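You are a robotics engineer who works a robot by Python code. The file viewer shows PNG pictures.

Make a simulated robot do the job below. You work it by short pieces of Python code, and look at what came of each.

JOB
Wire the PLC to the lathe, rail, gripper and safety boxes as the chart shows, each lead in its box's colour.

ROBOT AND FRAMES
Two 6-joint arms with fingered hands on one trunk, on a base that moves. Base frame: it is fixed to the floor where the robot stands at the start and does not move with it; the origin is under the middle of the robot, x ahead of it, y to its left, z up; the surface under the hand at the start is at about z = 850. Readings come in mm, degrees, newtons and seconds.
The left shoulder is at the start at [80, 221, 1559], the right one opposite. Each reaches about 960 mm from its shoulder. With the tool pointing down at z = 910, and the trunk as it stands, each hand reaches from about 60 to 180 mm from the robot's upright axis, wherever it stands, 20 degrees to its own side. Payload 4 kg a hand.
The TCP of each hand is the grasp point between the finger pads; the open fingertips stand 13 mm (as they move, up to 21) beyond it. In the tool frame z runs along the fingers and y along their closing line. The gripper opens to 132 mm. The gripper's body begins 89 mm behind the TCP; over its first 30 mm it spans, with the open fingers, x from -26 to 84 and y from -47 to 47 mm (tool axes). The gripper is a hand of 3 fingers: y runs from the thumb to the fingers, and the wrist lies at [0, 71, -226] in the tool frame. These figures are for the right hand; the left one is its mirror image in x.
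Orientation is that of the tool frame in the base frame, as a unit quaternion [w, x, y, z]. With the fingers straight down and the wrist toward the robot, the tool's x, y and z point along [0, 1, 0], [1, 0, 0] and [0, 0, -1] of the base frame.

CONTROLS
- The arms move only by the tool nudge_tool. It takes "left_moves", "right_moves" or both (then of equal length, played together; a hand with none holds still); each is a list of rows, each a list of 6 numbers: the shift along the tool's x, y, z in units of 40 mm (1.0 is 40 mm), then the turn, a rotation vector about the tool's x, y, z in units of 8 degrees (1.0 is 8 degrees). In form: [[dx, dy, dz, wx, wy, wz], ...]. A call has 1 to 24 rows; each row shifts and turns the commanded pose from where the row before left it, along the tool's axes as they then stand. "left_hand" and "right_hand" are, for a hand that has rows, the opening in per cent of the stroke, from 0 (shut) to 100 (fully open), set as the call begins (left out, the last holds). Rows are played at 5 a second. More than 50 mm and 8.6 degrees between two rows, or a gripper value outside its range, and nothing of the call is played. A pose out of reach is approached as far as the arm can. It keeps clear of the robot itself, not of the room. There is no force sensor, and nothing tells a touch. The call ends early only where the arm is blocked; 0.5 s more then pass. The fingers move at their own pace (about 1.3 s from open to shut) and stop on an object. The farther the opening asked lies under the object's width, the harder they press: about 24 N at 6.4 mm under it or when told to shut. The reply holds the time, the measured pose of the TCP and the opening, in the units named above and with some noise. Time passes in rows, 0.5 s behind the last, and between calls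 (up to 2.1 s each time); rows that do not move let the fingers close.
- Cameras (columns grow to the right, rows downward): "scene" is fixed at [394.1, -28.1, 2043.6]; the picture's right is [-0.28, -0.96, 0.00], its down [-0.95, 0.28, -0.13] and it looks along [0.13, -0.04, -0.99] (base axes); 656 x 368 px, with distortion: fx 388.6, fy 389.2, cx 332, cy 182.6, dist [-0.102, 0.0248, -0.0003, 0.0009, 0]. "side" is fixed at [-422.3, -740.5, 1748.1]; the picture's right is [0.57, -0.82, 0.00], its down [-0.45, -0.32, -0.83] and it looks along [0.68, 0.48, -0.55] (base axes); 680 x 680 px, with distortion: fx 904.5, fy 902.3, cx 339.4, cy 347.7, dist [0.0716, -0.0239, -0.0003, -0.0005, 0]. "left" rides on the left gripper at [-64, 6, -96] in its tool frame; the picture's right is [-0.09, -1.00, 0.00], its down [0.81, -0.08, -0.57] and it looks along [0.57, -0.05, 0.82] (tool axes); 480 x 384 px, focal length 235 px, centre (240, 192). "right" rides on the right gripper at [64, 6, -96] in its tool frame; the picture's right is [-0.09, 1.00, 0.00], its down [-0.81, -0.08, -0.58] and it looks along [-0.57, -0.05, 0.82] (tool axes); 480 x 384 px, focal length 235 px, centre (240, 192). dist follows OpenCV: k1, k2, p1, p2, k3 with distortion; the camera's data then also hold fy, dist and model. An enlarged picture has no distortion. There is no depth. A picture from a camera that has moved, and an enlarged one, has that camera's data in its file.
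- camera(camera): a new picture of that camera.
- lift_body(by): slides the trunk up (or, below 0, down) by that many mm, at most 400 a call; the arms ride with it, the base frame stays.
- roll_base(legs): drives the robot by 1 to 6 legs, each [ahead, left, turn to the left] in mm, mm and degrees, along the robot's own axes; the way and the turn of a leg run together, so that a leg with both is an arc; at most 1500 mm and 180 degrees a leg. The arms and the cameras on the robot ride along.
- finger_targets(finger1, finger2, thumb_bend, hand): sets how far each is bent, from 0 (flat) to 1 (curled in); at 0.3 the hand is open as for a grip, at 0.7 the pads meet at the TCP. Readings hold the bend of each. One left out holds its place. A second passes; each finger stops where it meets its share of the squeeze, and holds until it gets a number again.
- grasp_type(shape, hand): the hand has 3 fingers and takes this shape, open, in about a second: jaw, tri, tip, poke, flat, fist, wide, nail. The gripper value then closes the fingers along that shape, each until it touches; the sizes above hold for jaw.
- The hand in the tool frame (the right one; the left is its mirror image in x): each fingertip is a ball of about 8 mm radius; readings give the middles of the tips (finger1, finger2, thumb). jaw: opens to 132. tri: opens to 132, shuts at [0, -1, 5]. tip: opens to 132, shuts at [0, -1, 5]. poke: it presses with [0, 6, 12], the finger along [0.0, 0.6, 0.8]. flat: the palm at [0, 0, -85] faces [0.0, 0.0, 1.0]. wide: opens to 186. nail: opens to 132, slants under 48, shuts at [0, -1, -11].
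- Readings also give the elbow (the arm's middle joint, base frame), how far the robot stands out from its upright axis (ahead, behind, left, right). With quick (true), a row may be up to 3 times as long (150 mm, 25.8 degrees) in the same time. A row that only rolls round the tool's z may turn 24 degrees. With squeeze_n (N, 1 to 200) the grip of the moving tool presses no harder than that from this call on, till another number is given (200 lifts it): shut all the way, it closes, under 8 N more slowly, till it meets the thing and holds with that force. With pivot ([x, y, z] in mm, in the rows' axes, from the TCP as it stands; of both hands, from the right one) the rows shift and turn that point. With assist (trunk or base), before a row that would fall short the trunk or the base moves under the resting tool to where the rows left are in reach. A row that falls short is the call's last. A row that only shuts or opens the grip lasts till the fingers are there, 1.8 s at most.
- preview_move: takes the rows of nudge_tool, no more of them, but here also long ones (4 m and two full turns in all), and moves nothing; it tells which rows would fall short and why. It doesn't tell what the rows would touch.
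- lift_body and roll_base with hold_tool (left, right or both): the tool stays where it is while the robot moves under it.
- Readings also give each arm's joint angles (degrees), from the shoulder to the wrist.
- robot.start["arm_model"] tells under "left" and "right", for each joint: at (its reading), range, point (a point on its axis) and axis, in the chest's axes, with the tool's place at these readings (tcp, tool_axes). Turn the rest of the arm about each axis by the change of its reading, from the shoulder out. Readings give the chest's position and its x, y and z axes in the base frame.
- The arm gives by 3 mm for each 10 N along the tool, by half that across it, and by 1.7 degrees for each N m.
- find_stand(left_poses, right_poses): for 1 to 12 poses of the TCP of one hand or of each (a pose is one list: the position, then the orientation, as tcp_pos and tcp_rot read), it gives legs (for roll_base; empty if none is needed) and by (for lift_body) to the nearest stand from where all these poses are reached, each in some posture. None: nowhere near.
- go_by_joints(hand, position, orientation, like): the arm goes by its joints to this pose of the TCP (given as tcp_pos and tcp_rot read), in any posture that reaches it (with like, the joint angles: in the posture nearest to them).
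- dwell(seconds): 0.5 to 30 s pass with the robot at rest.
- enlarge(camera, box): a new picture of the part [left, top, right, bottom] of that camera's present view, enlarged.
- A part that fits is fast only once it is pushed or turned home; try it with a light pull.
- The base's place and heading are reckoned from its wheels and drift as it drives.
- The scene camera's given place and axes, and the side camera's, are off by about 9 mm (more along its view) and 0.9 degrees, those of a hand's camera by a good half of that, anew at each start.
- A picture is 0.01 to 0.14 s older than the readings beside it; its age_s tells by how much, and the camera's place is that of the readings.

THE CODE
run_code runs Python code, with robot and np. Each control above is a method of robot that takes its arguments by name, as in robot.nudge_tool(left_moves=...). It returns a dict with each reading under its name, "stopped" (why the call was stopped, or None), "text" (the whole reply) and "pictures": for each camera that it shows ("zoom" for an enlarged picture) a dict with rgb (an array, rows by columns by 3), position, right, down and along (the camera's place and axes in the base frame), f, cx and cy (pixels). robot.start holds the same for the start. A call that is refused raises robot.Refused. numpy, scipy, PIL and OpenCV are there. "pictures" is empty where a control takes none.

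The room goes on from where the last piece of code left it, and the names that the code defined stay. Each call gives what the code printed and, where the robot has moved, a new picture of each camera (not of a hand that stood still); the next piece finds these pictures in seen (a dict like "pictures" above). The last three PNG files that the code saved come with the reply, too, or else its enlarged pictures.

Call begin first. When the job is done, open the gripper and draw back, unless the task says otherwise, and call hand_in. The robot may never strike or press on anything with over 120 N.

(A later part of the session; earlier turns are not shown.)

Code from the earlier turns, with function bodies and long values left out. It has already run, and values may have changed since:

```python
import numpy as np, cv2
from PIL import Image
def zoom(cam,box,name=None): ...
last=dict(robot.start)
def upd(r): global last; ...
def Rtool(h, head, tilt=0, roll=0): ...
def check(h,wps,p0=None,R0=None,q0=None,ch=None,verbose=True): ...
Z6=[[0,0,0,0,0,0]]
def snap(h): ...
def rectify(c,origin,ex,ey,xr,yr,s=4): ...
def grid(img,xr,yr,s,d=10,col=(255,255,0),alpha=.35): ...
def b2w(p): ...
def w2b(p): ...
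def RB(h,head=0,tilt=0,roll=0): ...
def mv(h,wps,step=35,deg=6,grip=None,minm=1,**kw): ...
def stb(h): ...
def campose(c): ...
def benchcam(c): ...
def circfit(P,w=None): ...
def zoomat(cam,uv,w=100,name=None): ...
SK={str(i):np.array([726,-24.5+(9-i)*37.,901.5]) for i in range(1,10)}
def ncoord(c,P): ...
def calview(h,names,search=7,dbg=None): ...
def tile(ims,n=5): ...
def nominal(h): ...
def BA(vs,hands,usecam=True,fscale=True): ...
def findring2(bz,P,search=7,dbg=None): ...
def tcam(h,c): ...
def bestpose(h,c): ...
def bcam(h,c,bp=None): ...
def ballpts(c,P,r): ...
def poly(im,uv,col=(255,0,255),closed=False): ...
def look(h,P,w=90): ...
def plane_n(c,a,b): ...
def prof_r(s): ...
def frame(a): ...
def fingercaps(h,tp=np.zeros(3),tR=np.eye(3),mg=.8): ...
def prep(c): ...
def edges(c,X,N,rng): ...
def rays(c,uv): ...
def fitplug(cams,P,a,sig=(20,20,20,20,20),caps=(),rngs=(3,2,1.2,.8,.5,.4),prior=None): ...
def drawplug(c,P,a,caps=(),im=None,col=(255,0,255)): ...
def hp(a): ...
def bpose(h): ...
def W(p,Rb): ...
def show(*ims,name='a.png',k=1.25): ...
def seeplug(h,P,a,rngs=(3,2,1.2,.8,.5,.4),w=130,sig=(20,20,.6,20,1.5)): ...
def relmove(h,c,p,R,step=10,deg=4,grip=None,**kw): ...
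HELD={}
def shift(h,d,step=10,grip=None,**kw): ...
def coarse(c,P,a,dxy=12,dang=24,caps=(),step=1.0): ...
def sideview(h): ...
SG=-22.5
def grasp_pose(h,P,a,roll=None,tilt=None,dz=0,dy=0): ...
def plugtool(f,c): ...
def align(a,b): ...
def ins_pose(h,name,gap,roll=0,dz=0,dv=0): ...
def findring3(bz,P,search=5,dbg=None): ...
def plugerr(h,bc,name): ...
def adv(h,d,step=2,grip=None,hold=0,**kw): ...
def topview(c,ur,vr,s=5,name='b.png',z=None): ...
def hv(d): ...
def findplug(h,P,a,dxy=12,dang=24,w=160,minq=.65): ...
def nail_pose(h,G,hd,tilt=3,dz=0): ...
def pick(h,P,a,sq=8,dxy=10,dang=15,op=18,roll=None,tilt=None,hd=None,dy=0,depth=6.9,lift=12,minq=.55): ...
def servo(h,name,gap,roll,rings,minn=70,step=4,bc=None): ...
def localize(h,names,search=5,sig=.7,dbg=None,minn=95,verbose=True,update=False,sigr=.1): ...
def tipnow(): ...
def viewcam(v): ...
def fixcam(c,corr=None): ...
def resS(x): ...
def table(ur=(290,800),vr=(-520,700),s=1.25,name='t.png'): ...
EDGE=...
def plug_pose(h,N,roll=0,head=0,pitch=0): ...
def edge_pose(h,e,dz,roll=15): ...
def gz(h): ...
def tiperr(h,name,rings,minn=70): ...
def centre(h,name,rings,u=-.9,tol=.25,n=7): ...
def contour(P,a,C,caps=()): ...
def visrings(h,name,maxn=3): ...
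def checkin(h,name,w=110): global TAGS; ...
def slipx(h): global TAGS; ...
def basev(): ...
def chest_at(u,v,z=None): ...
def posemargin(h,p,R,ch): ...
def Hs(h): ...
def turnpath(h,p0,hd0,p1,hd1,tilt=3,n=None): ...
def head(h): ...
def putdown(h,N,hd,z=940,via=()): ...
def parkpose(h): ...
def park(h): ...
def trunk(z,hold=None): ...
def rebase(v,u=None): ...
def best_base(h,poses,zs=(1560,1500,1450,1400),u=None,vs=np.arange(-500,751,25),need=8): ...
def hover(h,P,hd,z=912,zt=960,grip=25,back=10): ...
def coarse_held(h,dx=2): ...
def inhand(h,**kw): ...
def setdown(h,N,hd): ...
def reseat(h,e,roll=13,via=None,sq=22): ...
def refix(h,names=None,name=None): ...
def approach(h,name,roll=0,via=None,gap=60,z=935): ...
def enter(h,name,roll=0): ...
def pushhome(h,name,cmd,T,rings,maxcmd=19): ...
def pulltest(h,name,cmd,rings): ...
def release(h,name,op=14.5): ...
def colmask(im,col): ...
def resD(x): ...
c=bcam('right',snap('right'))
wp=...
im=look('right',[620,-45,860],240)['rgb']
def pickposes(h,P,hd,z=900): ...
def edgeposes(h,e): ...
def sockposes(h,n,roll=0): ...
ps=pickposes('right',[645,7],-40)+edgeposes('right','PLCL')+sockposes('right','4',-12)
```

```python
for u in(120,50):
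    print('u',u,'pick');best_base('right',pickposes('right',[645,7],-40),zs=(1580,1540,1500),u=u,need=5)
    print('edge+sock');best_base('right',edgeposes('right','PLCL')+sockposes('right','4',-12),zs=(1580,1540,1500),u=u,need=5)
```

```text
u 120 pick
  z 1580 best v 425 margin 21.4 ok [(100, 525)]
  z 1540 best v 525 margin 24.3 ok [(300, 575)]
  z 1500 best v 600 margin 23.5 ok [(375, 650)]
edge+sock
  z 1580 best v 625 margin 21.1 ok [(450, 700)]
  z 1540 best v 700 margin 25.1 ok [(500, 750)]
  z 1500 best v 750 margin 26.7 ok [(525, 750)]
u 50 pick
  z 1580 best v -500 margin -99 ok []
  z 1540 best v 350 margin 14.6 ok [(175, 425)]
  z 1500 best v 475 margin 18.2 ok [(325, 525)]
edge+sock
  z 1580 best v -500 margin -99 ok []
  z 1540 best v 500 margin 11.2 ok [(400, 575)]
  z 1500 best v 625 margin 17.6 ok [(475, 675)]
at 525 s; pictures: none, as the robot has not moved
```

```python
def lookrings(h,v,u=610,z=935):
    p,R=bpose(h);h0=head(h);wp=[]
    if p[2]<960: p=np.array([min(p[0],660),p[1],975]);wp.append(W(p,Rtool(h,h0,3)))
    wp+=turnpath(h,p,h0,[u-30,v,max(975,z)],0)+[W([u,v,z],Rtool(h,0,8))];mv(h,wp,step=40,deg=7,grip=60);refix(h)
trunk(1510);rebase(480)
lookrings('right',20)
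hover('right',[645,7],-40,zt=935)
pick('right',[645,7],hv(-40),sq=6,op=19,lift=15)
```

```text
base [  47.17  479.85 1513.1 ] [178.7, 448.3, -15.3]
rings {'7': (9.64, 158), '8': (9.63, 158), '6': (9.65, 158)} d [ 2.18  5.09 -0.12  0.02 -0.   -0.  ] chi 0.53
  frame -15.75 [-0.99 -6.87  0.12]
plug [643.44   6.29 858.38] (-37.8, -0.5) coarse 0.86 inl 0.98 167
plug [643.79   6.76 857.69] (-37.9, -0.9) coarse 0.9 inl 0.99 161
plug [644.15   6.45 858.28] (-37.8, -0.7) coarse 0.9 inl 0.98 163
 in tool [-22.21  -0.8    8.34] [ 0.   -0.75  7.02] err [ 0.3  -0.48  0.38]
held: nut [-22.03   1.58   8.72] tip [-34.02   1.78   9.29] yaw 1.0 pitch 2.7 inl 0.91 107 w 10.2
[[11.8, 14.4, 4.9], [-12.7, 15.8, 5.1], [-0.4, -11.4, 3.8]]
at 541 s; pictures: scene, right, left, side, a.png
```

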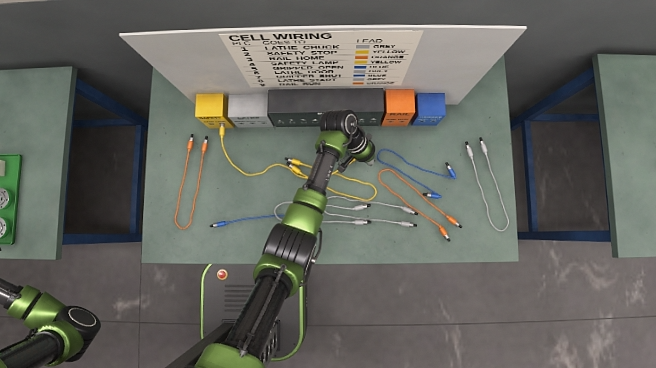

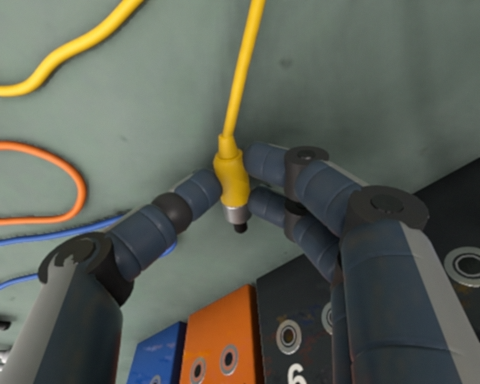

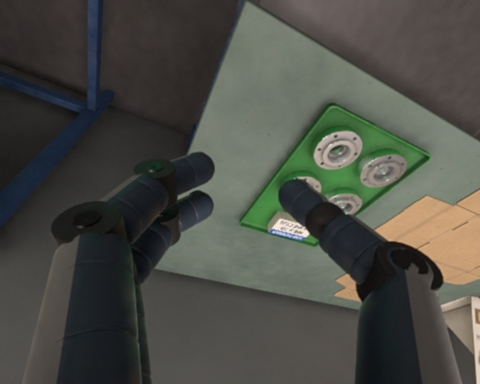

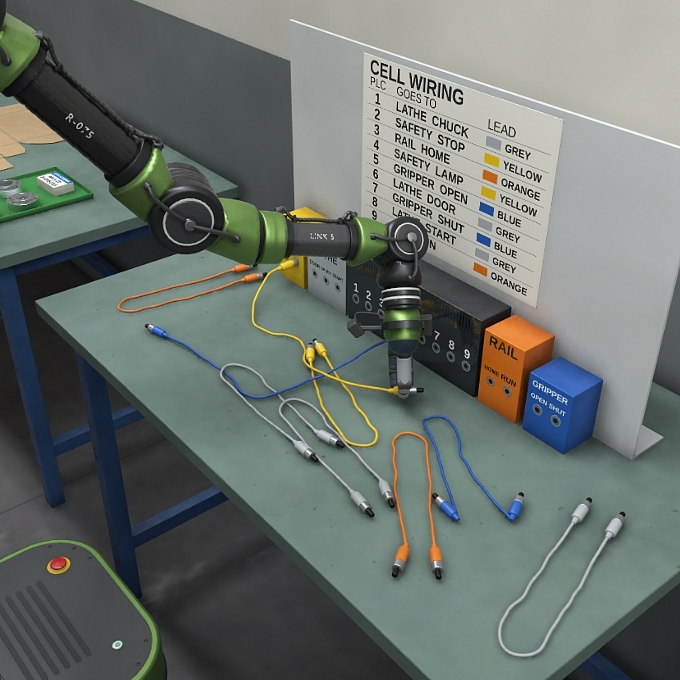

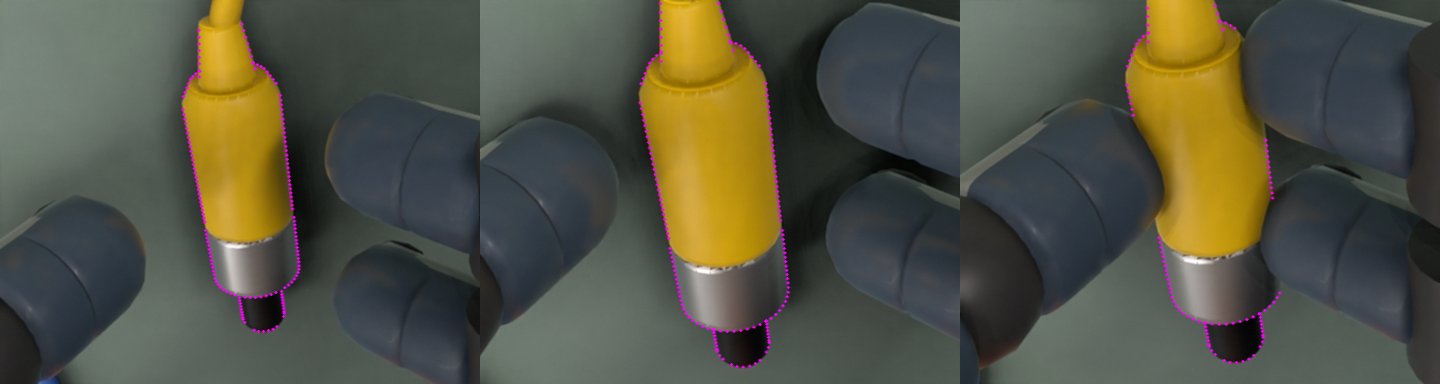

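```python
reseat('right','PLCL')
im=approach('right','4',roll=-12,z=945);show(im);stb('right')
```

```text
held: nut [-21.97   1.25   8.75] tip [-33.95   1.37   9.42] yaw 0.6 pitch 3.2 inl 0.82 103 w 10.2
  push 5 gz 6.78 q 0.93 w 9.7
  push 6 gz 6.42 q 0.89 w 10.3
  push 7 gz 6.11 q 0.88 w 10.4
  push 8 gz 5.41 q 0.87 w 10.7
  push 9 gz 3.95 q 0.88 w 10.8
held: nut [-21.56   1.83   5.14] tip [-33.52   1.95   6.08] yaw 0.6 pitch 4.5 inl 0.88 104 w 11.1
  gz 3.46 [[11.8, 14.4, 4.9], [-12.2, 13.8, 5.1], [-0.1, -11.2, 3.2]]
held: nut [-21.83   1.69   5.29] tip [-33.8    1.84   6.1 ] yaw 0.7 pitch 3.8 inl 0.9 106 w 11.1
  gz 3.83
right bench [641.32 151.57 917.3 ] x [-1.   -0.   -0.08] z [ 0.08 -0.21 -0.97] q [-0.2, 18.2, 0.0, 70.4, -52.4, -86.6, -85.1] w 11.1
at 558 s; pictures: scene, right, side, r.png, a.png
```

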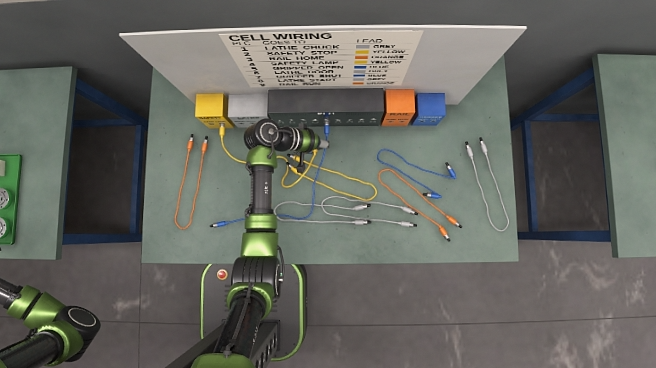

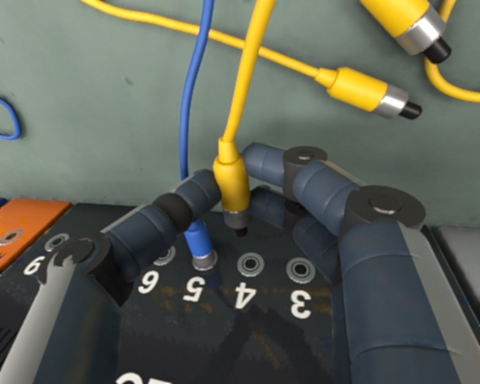

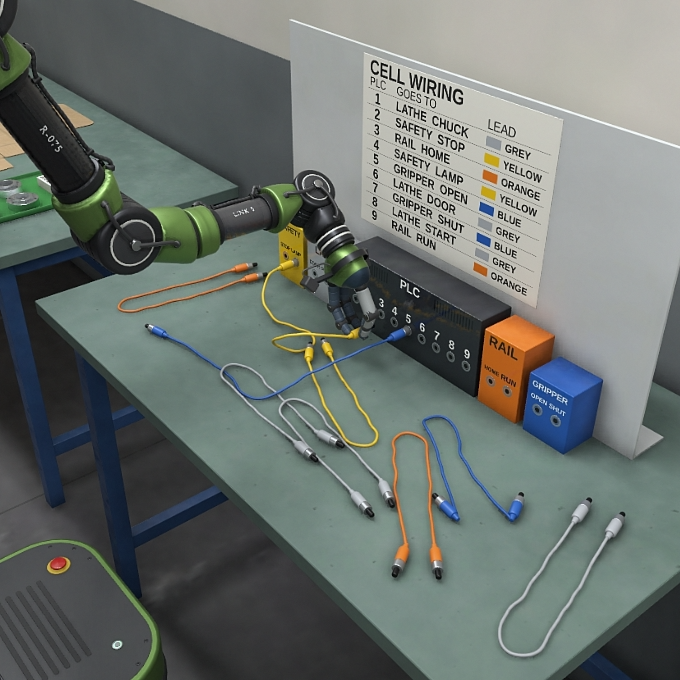

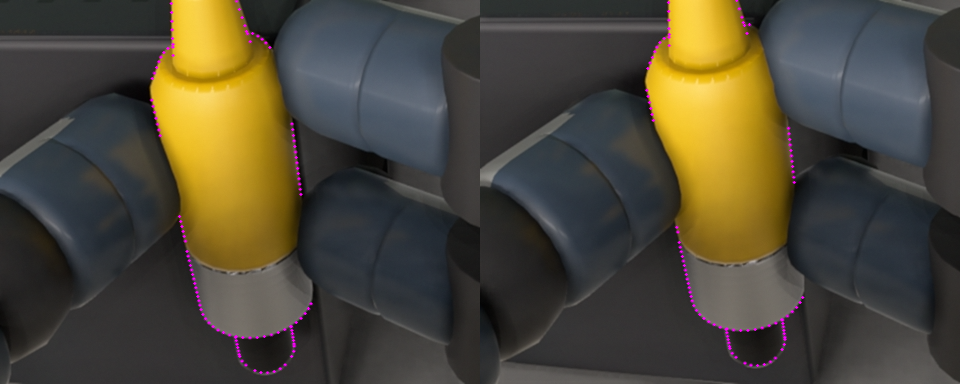

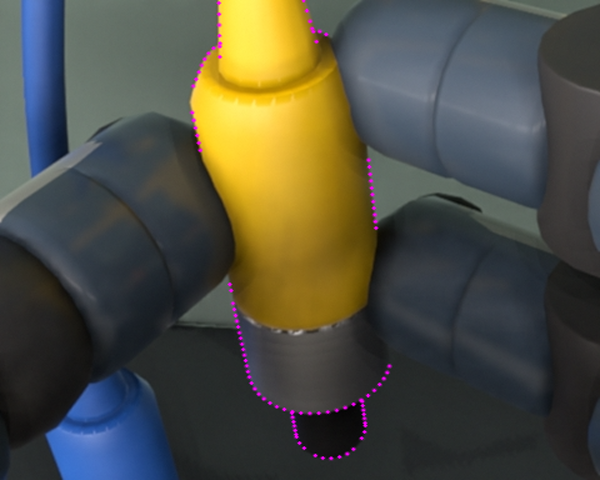

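```python
def pushhome(h,name,cmd,T,rings,maxcmd=19):
    def meas():
        bc,d=localize(h,rings,minn=60,verbose=False);P,a=HELD[h]
        return bc['tp']+bc['tR']@(P+12*a)-SK[name],(bc.get('nr') or 0)
    while cmd<maxcmd-.1:
        d=min(3 if cmd<9 else 2,maxcmd-cmd);k=.5 if cmd<9 else .25;To=T
        adv(h,[d,float(np.clip(-T[1]*k,-.4,.4)),float(np.clip((.2-T[2])*k,-.4,.4))],step=1.5);cmd+=d;T,n=meas();print('  cmd',round(cmd,1),'tip',T,n)
        if last[h+'_grip_width']<7: raise Exception('grip lost')
        if cmd>=16 and ((T[0]>11.7 and n) or (T[0]>11.3 and T[0]-To[0]<.45)): break
    s,q=slipx(h);print('  slip',round(s,2),'q',round(q,2));im=zoomat(h,(240,205),100)['rgb']
    return cmd,T,s,im
def insert(h,name,roll=0,op=14.5):
    cmd,T,rings,im0=enter(h,name,roll);cmd,T,s,im1=pushhome(h,name,cmd,T,rings);INS.update(cmd=cmd,T=T,rings=rings)
    if T[0]<11 or s<-1.5: show(im0,im1);raise Exception('not home')
    imp=pulltest(h,name,cmd,rings);a,b=release(h,name,op);show(im1,imp,a,k=1)
INS={}
insert('right','4',roll=-12)
```

```text
held: nut [-21.87   1.34   5.45] tip [-33.84   1.46   6.26] yaw 0.6 pitch 3.9 inl 0.93 106 w 11.1
rings {'8': (9.54, 152), '4': (9.53, 158)} d [ 0.14 -0.54  0.33  0.02 -0.01 -0.09] chi 0.61
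nut-socket [-26.53  -1.66  -0.89] tip-socket [-14.53  -1.69  -0.89] axis (-0.1, -0.0)
  rings ['7', '8', '4']
  centred [-1.46  0.27  0.03] n 2 rings 3
  cmd 1.3 tip [ 1.   -0.06 -0.33]
  cmd 2.8 tip [ 2.32 -0.24 -0.3 ]
  cmd 5.8 tip [ 3.54 -0.17  0.03] 3
  cmd 8.8 tip [ 6.2  -0.18 -0.06] 3
  cmd 11.8 tip [ 7.18 -0.33 -0.41] 3
  cmd 13.8 tip [ 9.71 -0.23 -0.15] 3
  cmd 15.8 tip [10.92 -0.18 -0.16] 3
  cmd 17.8 tip [12.16  0.42  0.12] 2
  slip -1.21 q 0.84
  pull: tip [11.3   0.24  0.65] 2
4 CHECK nut-socket [-0.34 -0.5  -0.24] axis (1.4, -0.9) inl 0.82 137 rings 2
at 579 s; pictures: scene, right, side, a.png
```

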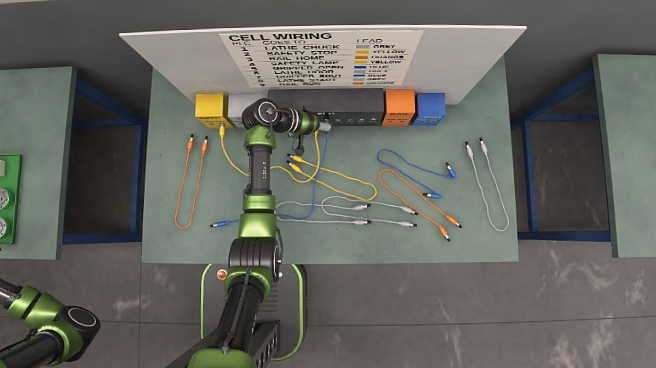

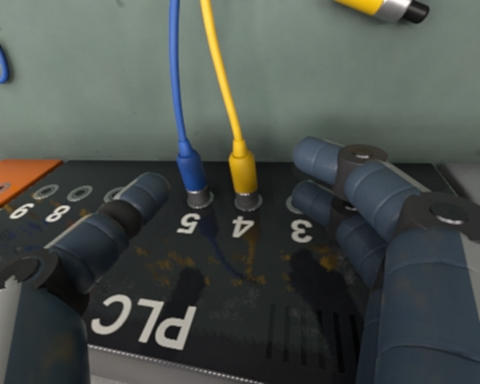

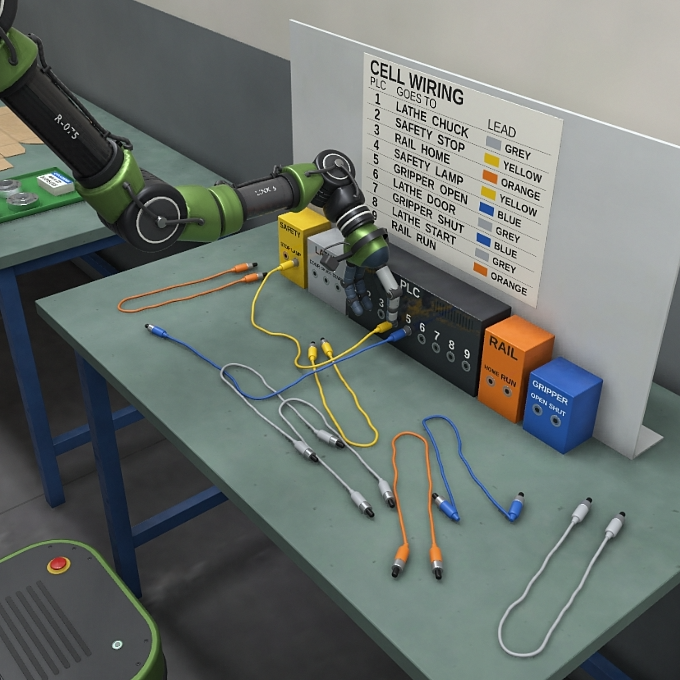

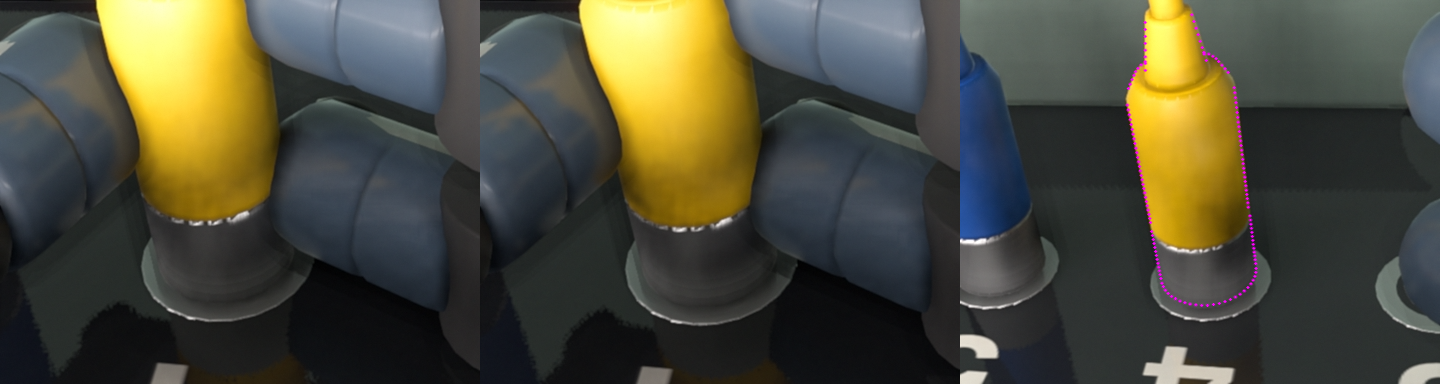

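```python
wp=[W([640,150,1000],Rtool('right',0,3)),W([650,140,1030],Rtool('right',45,0)),W([690,120,1030],Rtool('right',80,0))]
check('right',wp);mv('right',wp,grip=60)
def gapview(h,n0,n1,name='g.png',s=12):
    P=(SK[n0]+SK[n1])/2;half=abs(SK[n0][1]-SK[n1][1])/2+14
    bc=bcam(h,snap(h));d=np.linalg.norm(P-bc['position']);c=look(h,P-[15,0,0],int(max(80,235/d*2*half*1.45)))
    xr=(-P[1]-half,-P[1]+half);ur=(672,732)
    im=grid(rectify(c,[0,0,901.76],[0,-1,0],[1,0,0],xr,ur,s),xr,ur,s,d=5,alpha=.2);Image.fromarray(im).save(name);return c
c=gapview('right','4','5');print(c['position']);show(c['rgb'],k=2)
```

```text
right worst margin (-13.0, 6, array([ 695.68,  -78.69, 1030.  ])) jump 6.1 end q [  15.32   21.84    0.     86.94    3.48  -69.02 -185.04]
right worst margin (-13.0, 6, array([ 695.68,  -78.69, 1030.  ])) jump 6.1 end q [  15.32   21.84    0.     86.94    3.48  -69.02 -185.04]
Traceback (most recent call last):
  File "code89", line 3, in <module>
    check('right',wp);mv('right',wp,grip=60)
                      ~~^^^^^^^^^^^^^^^^^^^^
  File "code11", line 8, in mv
    if m<minm: check(h,wps);raise Exception('margin')
                            ^^^^^^^^^^^^^^^^^^^^^^^^^
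Exception: margin
at 579 s; pictures: none, as the robot has not moved
```

```python
wp=[W([640,150,1000],Rtool('right',0,3)),W([650,140,1030],Rtool('right',40,0)),W([703,135,1030],Rtool('right',60,0))]
check('right',wp);mv('right',wp,grip=20)
def gapview(h,n0,n1,name='g.png',s=12):
    P=(SK[n0]+SK[n1])/2;half=abs(SK[n0][1]-SK[n1][1])/2+14
    bc=bcam(h,snap(h));d=np.linalg.norm(P-bc['position']);c=look(h,P-[15,0,0],int(max(80,235/d*2*half*1.45)))
    xr=(-P[1]-half,-P[1]+half);ur=(672,732)
    im=grid(rectify(c,[0,0,901.76],[0,-1,0],[1,0,0],xr,ur,s),xr,ur,s,d=5,alpha=.2);Image.fromarray(im).save(name);return c
c=gapview('right','4','5');print(c['position']);show(c['rgb'],k=2)
```

```text
right worst margin (11.9, 6, array([ 712.26,  -67.79, 1030.  ])) jump 6.1 end q [  10.7    23.79    0.     83.95  -13.25  -70.02 -160.09]
[ 665.5    88.48 1117.57]
at 583 s; pictures: scene, right, side, g.png, a.png
```

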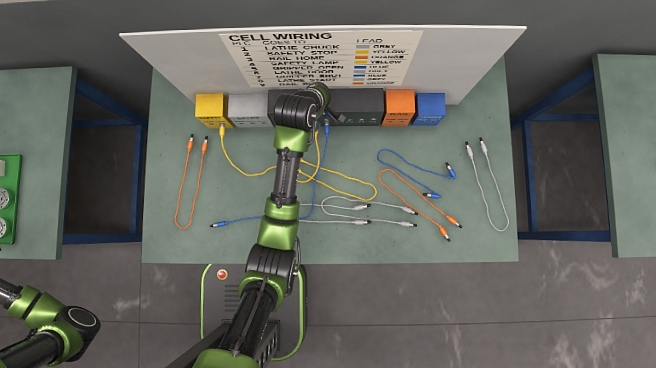

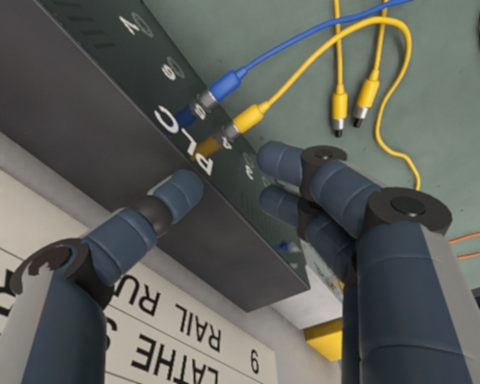

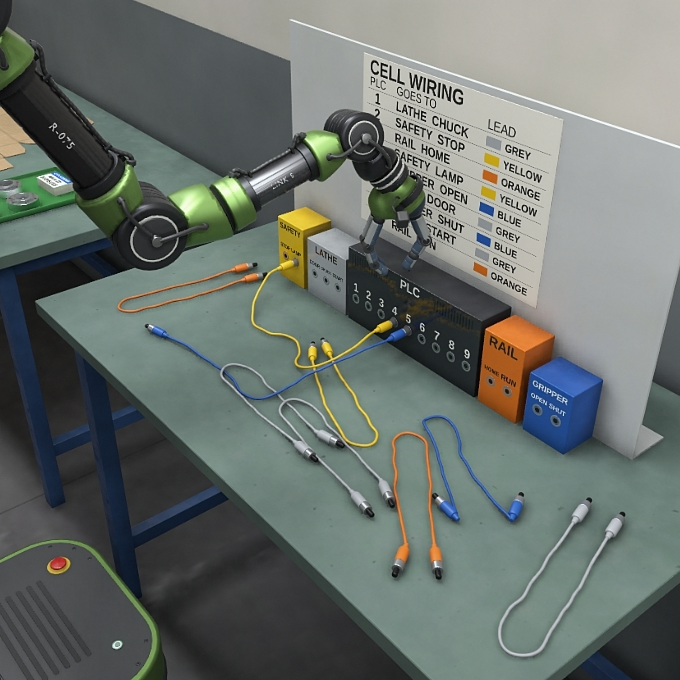

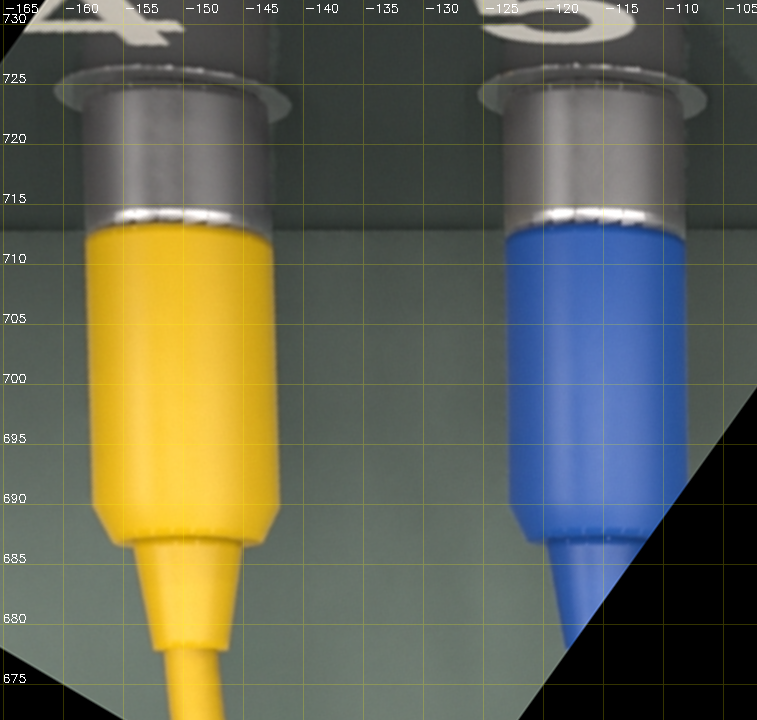

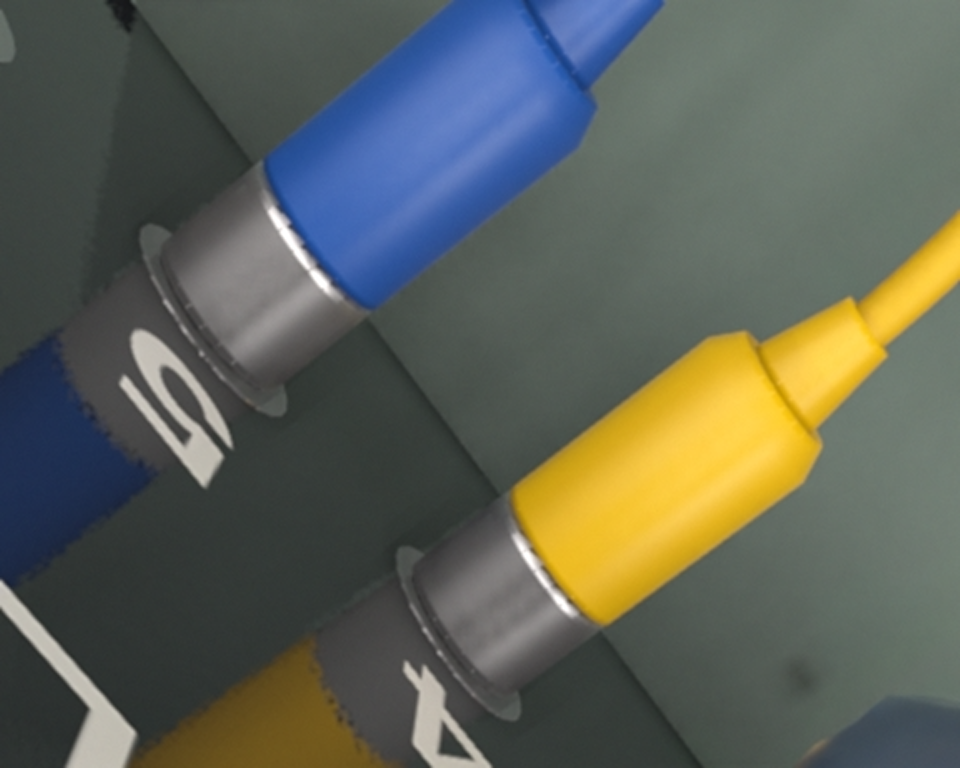

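```python
mv('right',[W([640,130,1030],Rtool('right',30,0))]); park('right'); rebase(200); table(); zoom('scene',[262,145,362,201],'a.png')
```

```text
base [  51.44  193.29 1513.6 ] [102.1, 172.3, -15.4]
at 590 s; pictures: scene, right, left, side, t.png, a.png
```

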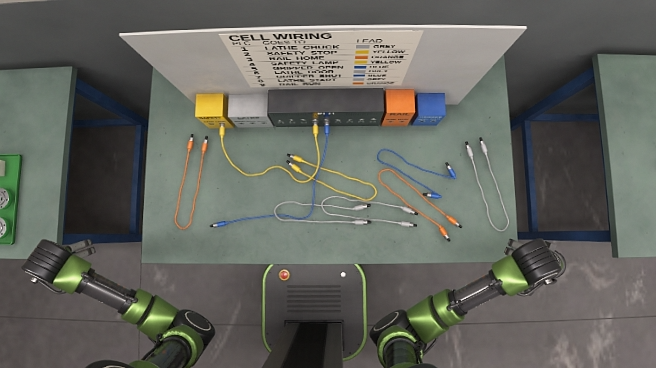

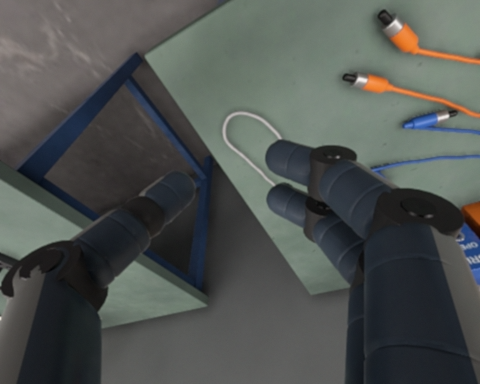

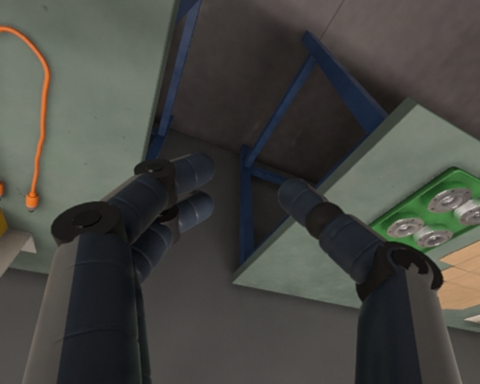

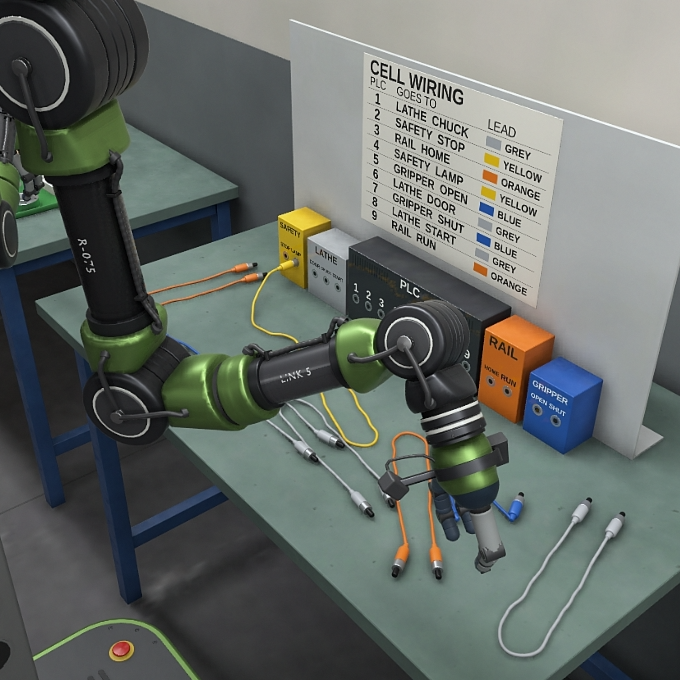

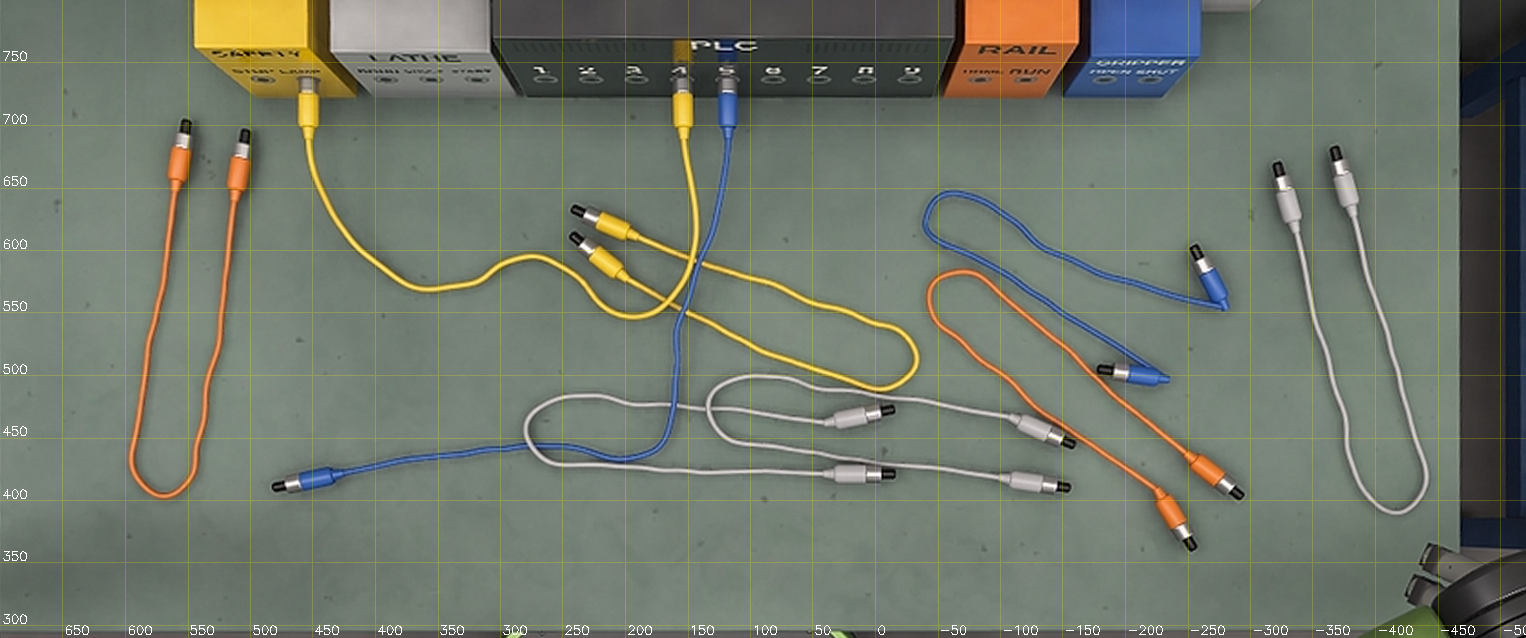

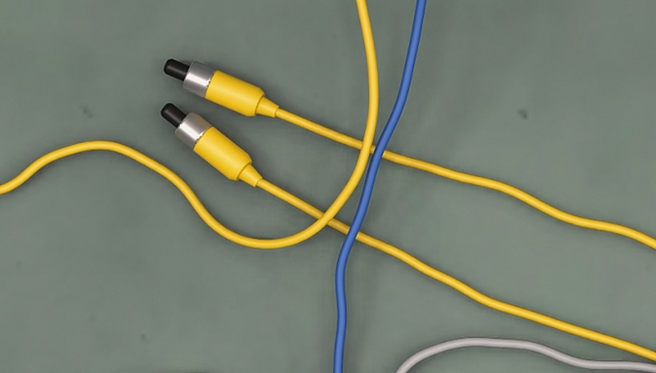

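```python
import inspect
table()
```

```text
q2R (q)
R2q (R)
ray (c, uv)
proj (c, P)
onz (c, uv, z)
tri (obs)
zoom (cam, box, name=None)
least_squares (fun, x0, jac='2-point', bounds=(-inf, inf), method='trf', ftol=1e-08, xtol=1e-08, gtol=1e-08, x_scale=None, loss='linear', f_scale=1.0, diff_step=None, tr_solver=None, tr_options=None, jac_sparsity=None, max_nfev=None, verbose=0, args=(), kwargs=None, callback=None, workers=None)
upd (r)
pose (h)
mkrows (p0, R0, wps, step=40, deg=7.5)
play (h, rows, grip=None, **kw)
go (h, p=None, R=None, step=40, deg=7.5, grip=None, **kw)
chest ()
fk (h, q, ch=None, full=False)
st (h)
Rz (d)
Raxis (a, d)
Rtool (h, head, tilt=0, roll=0)
ik (h, p, R, ch=None)
margin (h, q)
interp (p0, R0, wps, step=20, deg=5)
check (h, wps, p0=None, R0=None, q0=None, ch=None, verbose=True)
snap (h)
toolcam (c)
onplane (c, uv, n, d)
rectify (c, origin, ex, ey, xr, yr, s=4)
grid (img, xr, yr, s, d=10, col=(255, 255, 0), alpha=0.35)
b2w (p)
w2b (p)
RB (h, head=0, tilt=0, roll=0)
mv (h, wps, step=35, deg=6, grip=None, minm=1, **kw)
stb (h)
campose (c)
benchcam (c)
circfit (P, w=None)
findring (bz, P, search=7, dbg=None)
zoomat (cam, uv, w=100, name=None)
ncoord (c, P)
calview (h, names, search=7, dbg=None)
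tile (ims, n=5)
nominal (h)
BA (vs, hands, usecam=True, fscale=True)
_fr (bz, P, search=7, rs=(9.0, 9.4, 9.8, 10.2, 10.6), s=8, dbg=None)
findring2 (bz, P, search=7, dbg=None)
tcam (h, c)
bestpose (h, c)
bcam (h, c, bp=None)
ballpts (c, P, r)
poly (im, uv, col=(255, 0, 255), closed=False)
look (h, P, w=90)
plane_n (c, a, b)
prof_r (s)
frame (a)
contour (P, a, C, caps=())
fingercaps (h, tp=array([0., 0., 0.]), tR=array([[1., 0., 0.],
       [0., 1., 0.],
       [0., 0., 1.]]), mg=0.8)
prep (c)
edges (c, X, N, rng)
rays (c, uv)
fitplug (cams, P, a, sig=(20, 20, 20, 20, 20), caps=(), rngs=(3, 2, 1.2, 0.8, 0.5, 0.4), prior=None)
drawplug (c, P, a, caps=(), im=None, col=(255, 0, 255))
hp (a)
bpose (h)
W (p, Rb)
grasp_pose (h, P, a, roll=None, tilt=None, dz=0, dy=0)
show (*ims, name='a.png', k=1.25)
seeplug (h, P, a, rngs=(3, 2, 1.2, 0.8, 0.5, 0.4), w=130, sig=(20, 20, 0.6, 20, 1.5))
relmove (h, c, p, R, step=10, deg=4, grip=None, **kw)
inhand (h, **kw)
shift (h, d, step=10, grip=None, **kw)
coarse (c, P, a, dxy=12, dang=24, caps=(), step=1.0)
findplug (h, P, a, dxy=12, dang=24, w=160, minq=0.65)
sideview (h)
plugtool (f, c)
align (a, b)
ins_pose (h, name, gap, roll=0, dz=0, dv=0)
findring3 (bz, P, search=5, dbg=None)
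localize (h, names, search=5, sig=0.7, dbg=None, minn=95, verbose=True, update=False, sigr=0.1)
plugerr (h, bc, name)
adv (h, d, step=2, grip=None, hold=0, **kw)
topview (c, ur, vr, s=5, name='b.png', z=None)
hv (d)
_fp (h, P, a, dxy=12, dang=24, w=160)
nail_pose (h, G, hd, tilt=3, dz=0)
servo (h, name, gap, roll, rings, minn=70, step=4, bc=None)
tipnow ()
viewcam (v)
fixcam (c, corr=None)
resS (x)
table (ur=(290, 800), vr=(-520, 700), s=1.25, name='t.png')
plug_pose (h, N, roll=0, head=0, pitch=0)
edge_pose (h, e, dz, roll=15)
gz (h)
tiperr (h, name, rings, minn=70)
centre (h, name, rings, u=-0.9, tol=0.25, n=7)
checkin (h, name, w=110)
_contour (P, a, C, caps=())
visrings (h, name, maxn=3)
slipx (h)
basev ()
chest_at (u, v, z=None)
posemargin (h, p, R, ch)
best_base (h, poses, zs=(1560, 1500, 1450, 1400), u=None, vs=array([-500, -475, -450, -425, -400, -375, -350, -325, -300, -275, -250, -225, -200, -175, -150, -125, -100,  -75,  -50,  -25,    0,   25,   50,   75,  100,
        125,  150,  175,  200,  225,  250,  275,  300,  325,  350,  375,  400,  425,  450,  475,  500,  525,  550,  575,  600,  625,  650,  675,  700,  725,
        750]), need=8)
rebase (v, u=None)
park (h)
Hs (h)
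turnpath (h, p0, hd0, p1, hd1, tilt=3, n=None)
head (h)
hover (h, P, hd, z=912, zt=960, grip=25, back=10)
putdown (h, N, hd, z=940, via=())
parkpose (h)
trunk (z, hold=None)
coarse_held (h, dx=2)
_inhand (h, w=120, rngs=(1.5, 1.2, 0.8, 0.5, 0.4), dwell=True, sx=0.1, first=False, verbose=True)
setdown (h, N, hd)
reseat (h, e, roll=13, via=None, sq=22)
refix (h, names=None, name=None)
approach (h, name, roll=0, via=None, gap=60, z=935)
enter (h, name, roll=0)
pushhome (h, name, cmd, T, rings, maxcmd=19)
pulltest (h, name, cmd, rings)
release (h, name, op=14.5)
colmask (im, col)
resD (x)
pickposes (h, P, hd, z=900)
edgeposes (h, e)
sockposes (h, n, roll=0)
lookrings (h, v, u=610, z=935)
insert (h, name, roll=0, op=14.5)
gapview (h, n0, n1, name='g.png', s=12)
at 590 s; pictures: t.png
```

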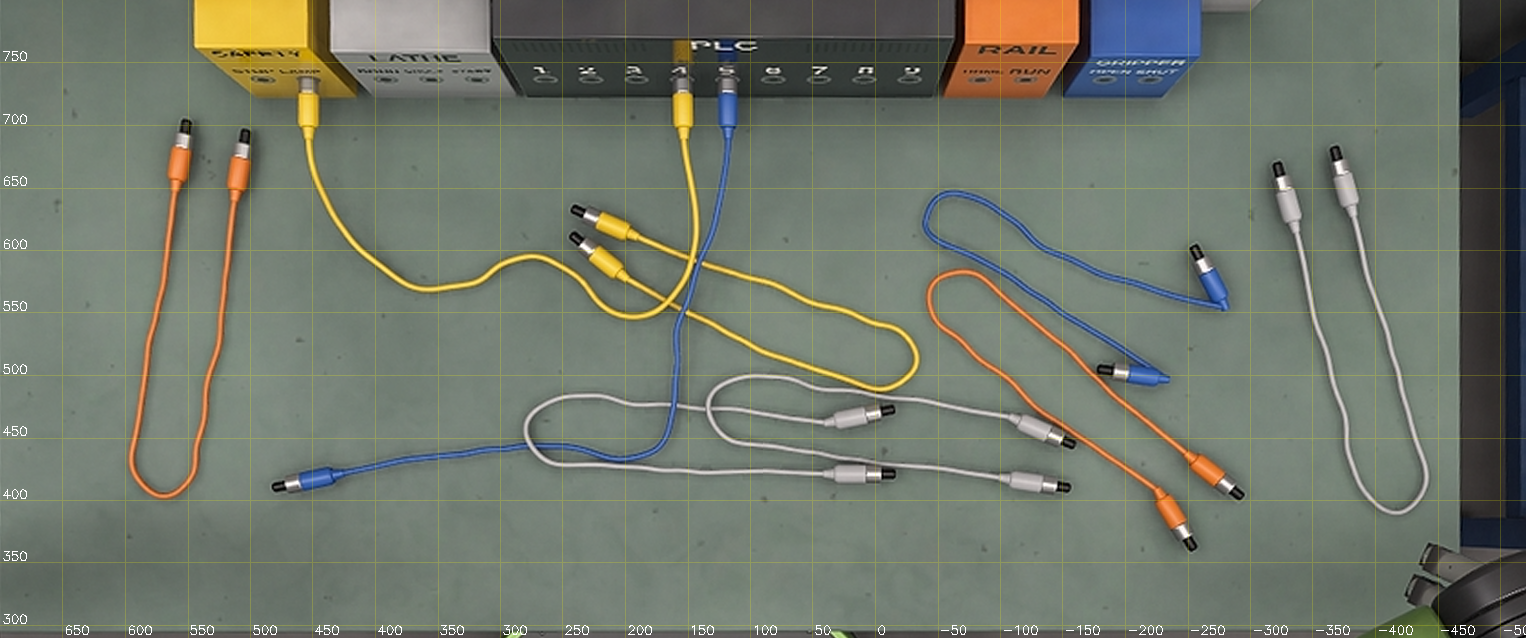

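```python
print('R yC2');best_base('right',pickposes('right',(602,233),48)+pickposes('right',(505,350),55,z=930))
print('L yC2');best_base('left',pickposes('left',(602,233),48)+pickposes('left',(505,350),70,z=930))
print('L oL2');best_base('left',pickposes('left',(685,505),-9)+pickposes('left',(645,612),10,z=930))
print('L yC1');best_base('left',pickposes('left',(628,231),68)+edgeposes('left','PLCL'))
print('L STOP');best_base('left',sockposes('left','STOP',-18)+edgeposes('left','SAFL'))
print('R STOP');best_base('right',sockposes('right','STOP',-12)+edgeposes('right','PLCL'))
table((500,720),(100,330),5,'b.png')
```

```text
R yC2
  z 1560 best v 400 margin 40.9 ok [(150, 700)]
  z 1500 best v 450 margin 36.9 ok [(100, 700)]
  z 1450 best v 450 margin 29.8 ok [(50, 675)]
  z 1400 best v 475 margin 23.0 ok [(25, 675)]
L yC2
  z 1560 best v -225 margin 9.1 ok [(-225, -200)]
  z 1500 best v -300 margin 10.1 ok [(-300, -300)]
  z 1450 best v -350 margin 9.3 ok [(-350, -350)]
  z 1400 best v -400 margin 6.3 ok []
L oL2
  z 1560 best v 225 margin 19.1 ok [(125, 350)]
  z 1500 best v 125 margin 31.9 ok [(25, 425)]
  z 1450 best v 50 margin 32.4 ok [(-25, 325)]
  z 1400 best v 0 margin 31.1 ok [(-75, 250)]
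L yC1
  z 1560 best v -500 margin -99 ok []
  z 1500 best v -225 margin 5.7 ok []
  z 1450 best v -300 margin 2.7 ok []
  z 1400 best v -325 margin -0.7 ok []
L STOP
  z 1560 best v 250 margin 16.2 ok [(150, 350)]
  z 1500 best v 75 margin 21.6 ok [(25, 300)]
  z 1450 best v 0 margin 20.6 ok [(-50, 175)]
  z 1400 best v -50 margin 18.8 ok [(-75, 75)]
R STOP
  z 1560 best v -500 margin -99 ok []
  z 1500 best v 750 margin 19.6 ok [(625, 750)]
  z 1450 best v 750 margin 14.7 ok [(675, 750)]
  z 1400 best v 750 margin 10.1 ok [(725, 750)]
at 590 s; pictures: b.png
```

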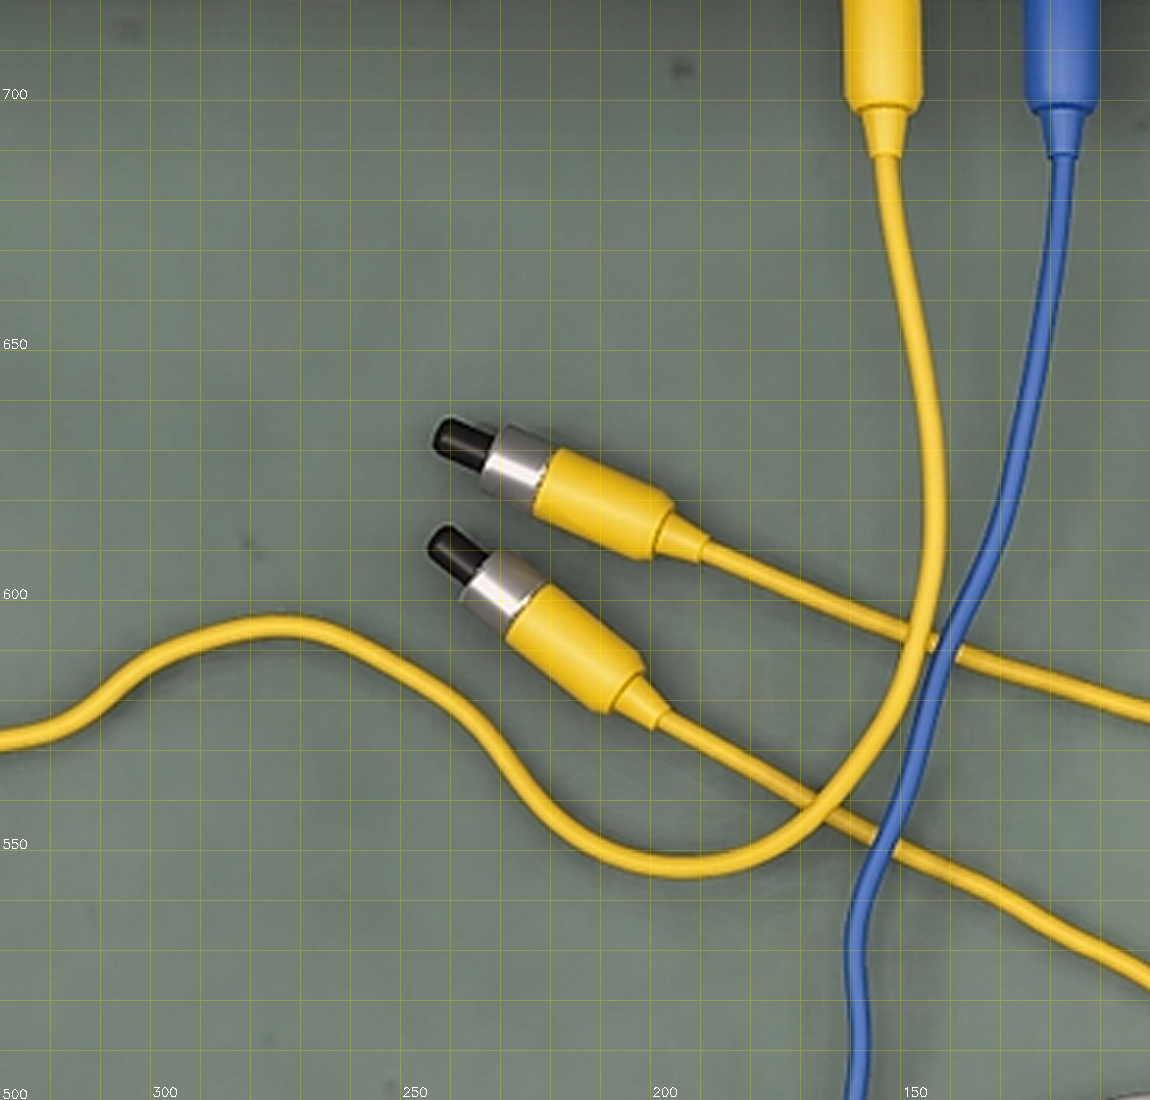

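```python
print('R yC1');best_base('right',pickposes('right',(627,231),66)+edgeposes('right','PLCL'))
print('R yC1');best_base('right',pickposes('right',(627,231),66)+edgeposes('right','SAFR'))
print(basev())
rebase(350)
lookrings('left',430)
print(stb('left'))
```

```text
R yC1
  z 1560 best v 500 margin 13.4 ok [(450, 525), (750, 750)]
  z 1500 best v 525 margin 9.1 ok [(525, 525)]
  z 1450 best v 525 margin 5.5 ok []
  z 1400 best v 550 margin 3.5 ok []
R yC1
  z 1560 best v 500 margin 13.5 ok [(475, 525), (750, 750)]
  z 1500 best v 750 margin 6.8 ok []
  z 1450 best v 750 margin 4.7 ok []
  z 1400 best v 750 margin 3.0 ok []
[  51.44  193.29 1513.6 ]
base [  49.99  358.29 1513.5 ] [141.3, 320.2, -15.1]
rings {'STOP': (9.31, 156), 'DOOR': (9.23, 158), 'CHUCK': (9.23, 155)} d [-3.18 -1.2  -0.58 -0.    0.02 -0.31] chi 1.38
  frame -15.45 [  3.73 -10.33   0.58]
left bench [608.54 427.33 939.1 ] x [ 0.99 -0.    0.14] z [ 0.14 -0.   -0.99] q [-26.2, 18.4, 0.0, 76.6, -40.3, -104.4, -68.3] w 79.1
None
at 597 s; pictures: scene, right, left, side, 1418_zoom.png, 1419_zoom.png, 1420_zoom.png
```

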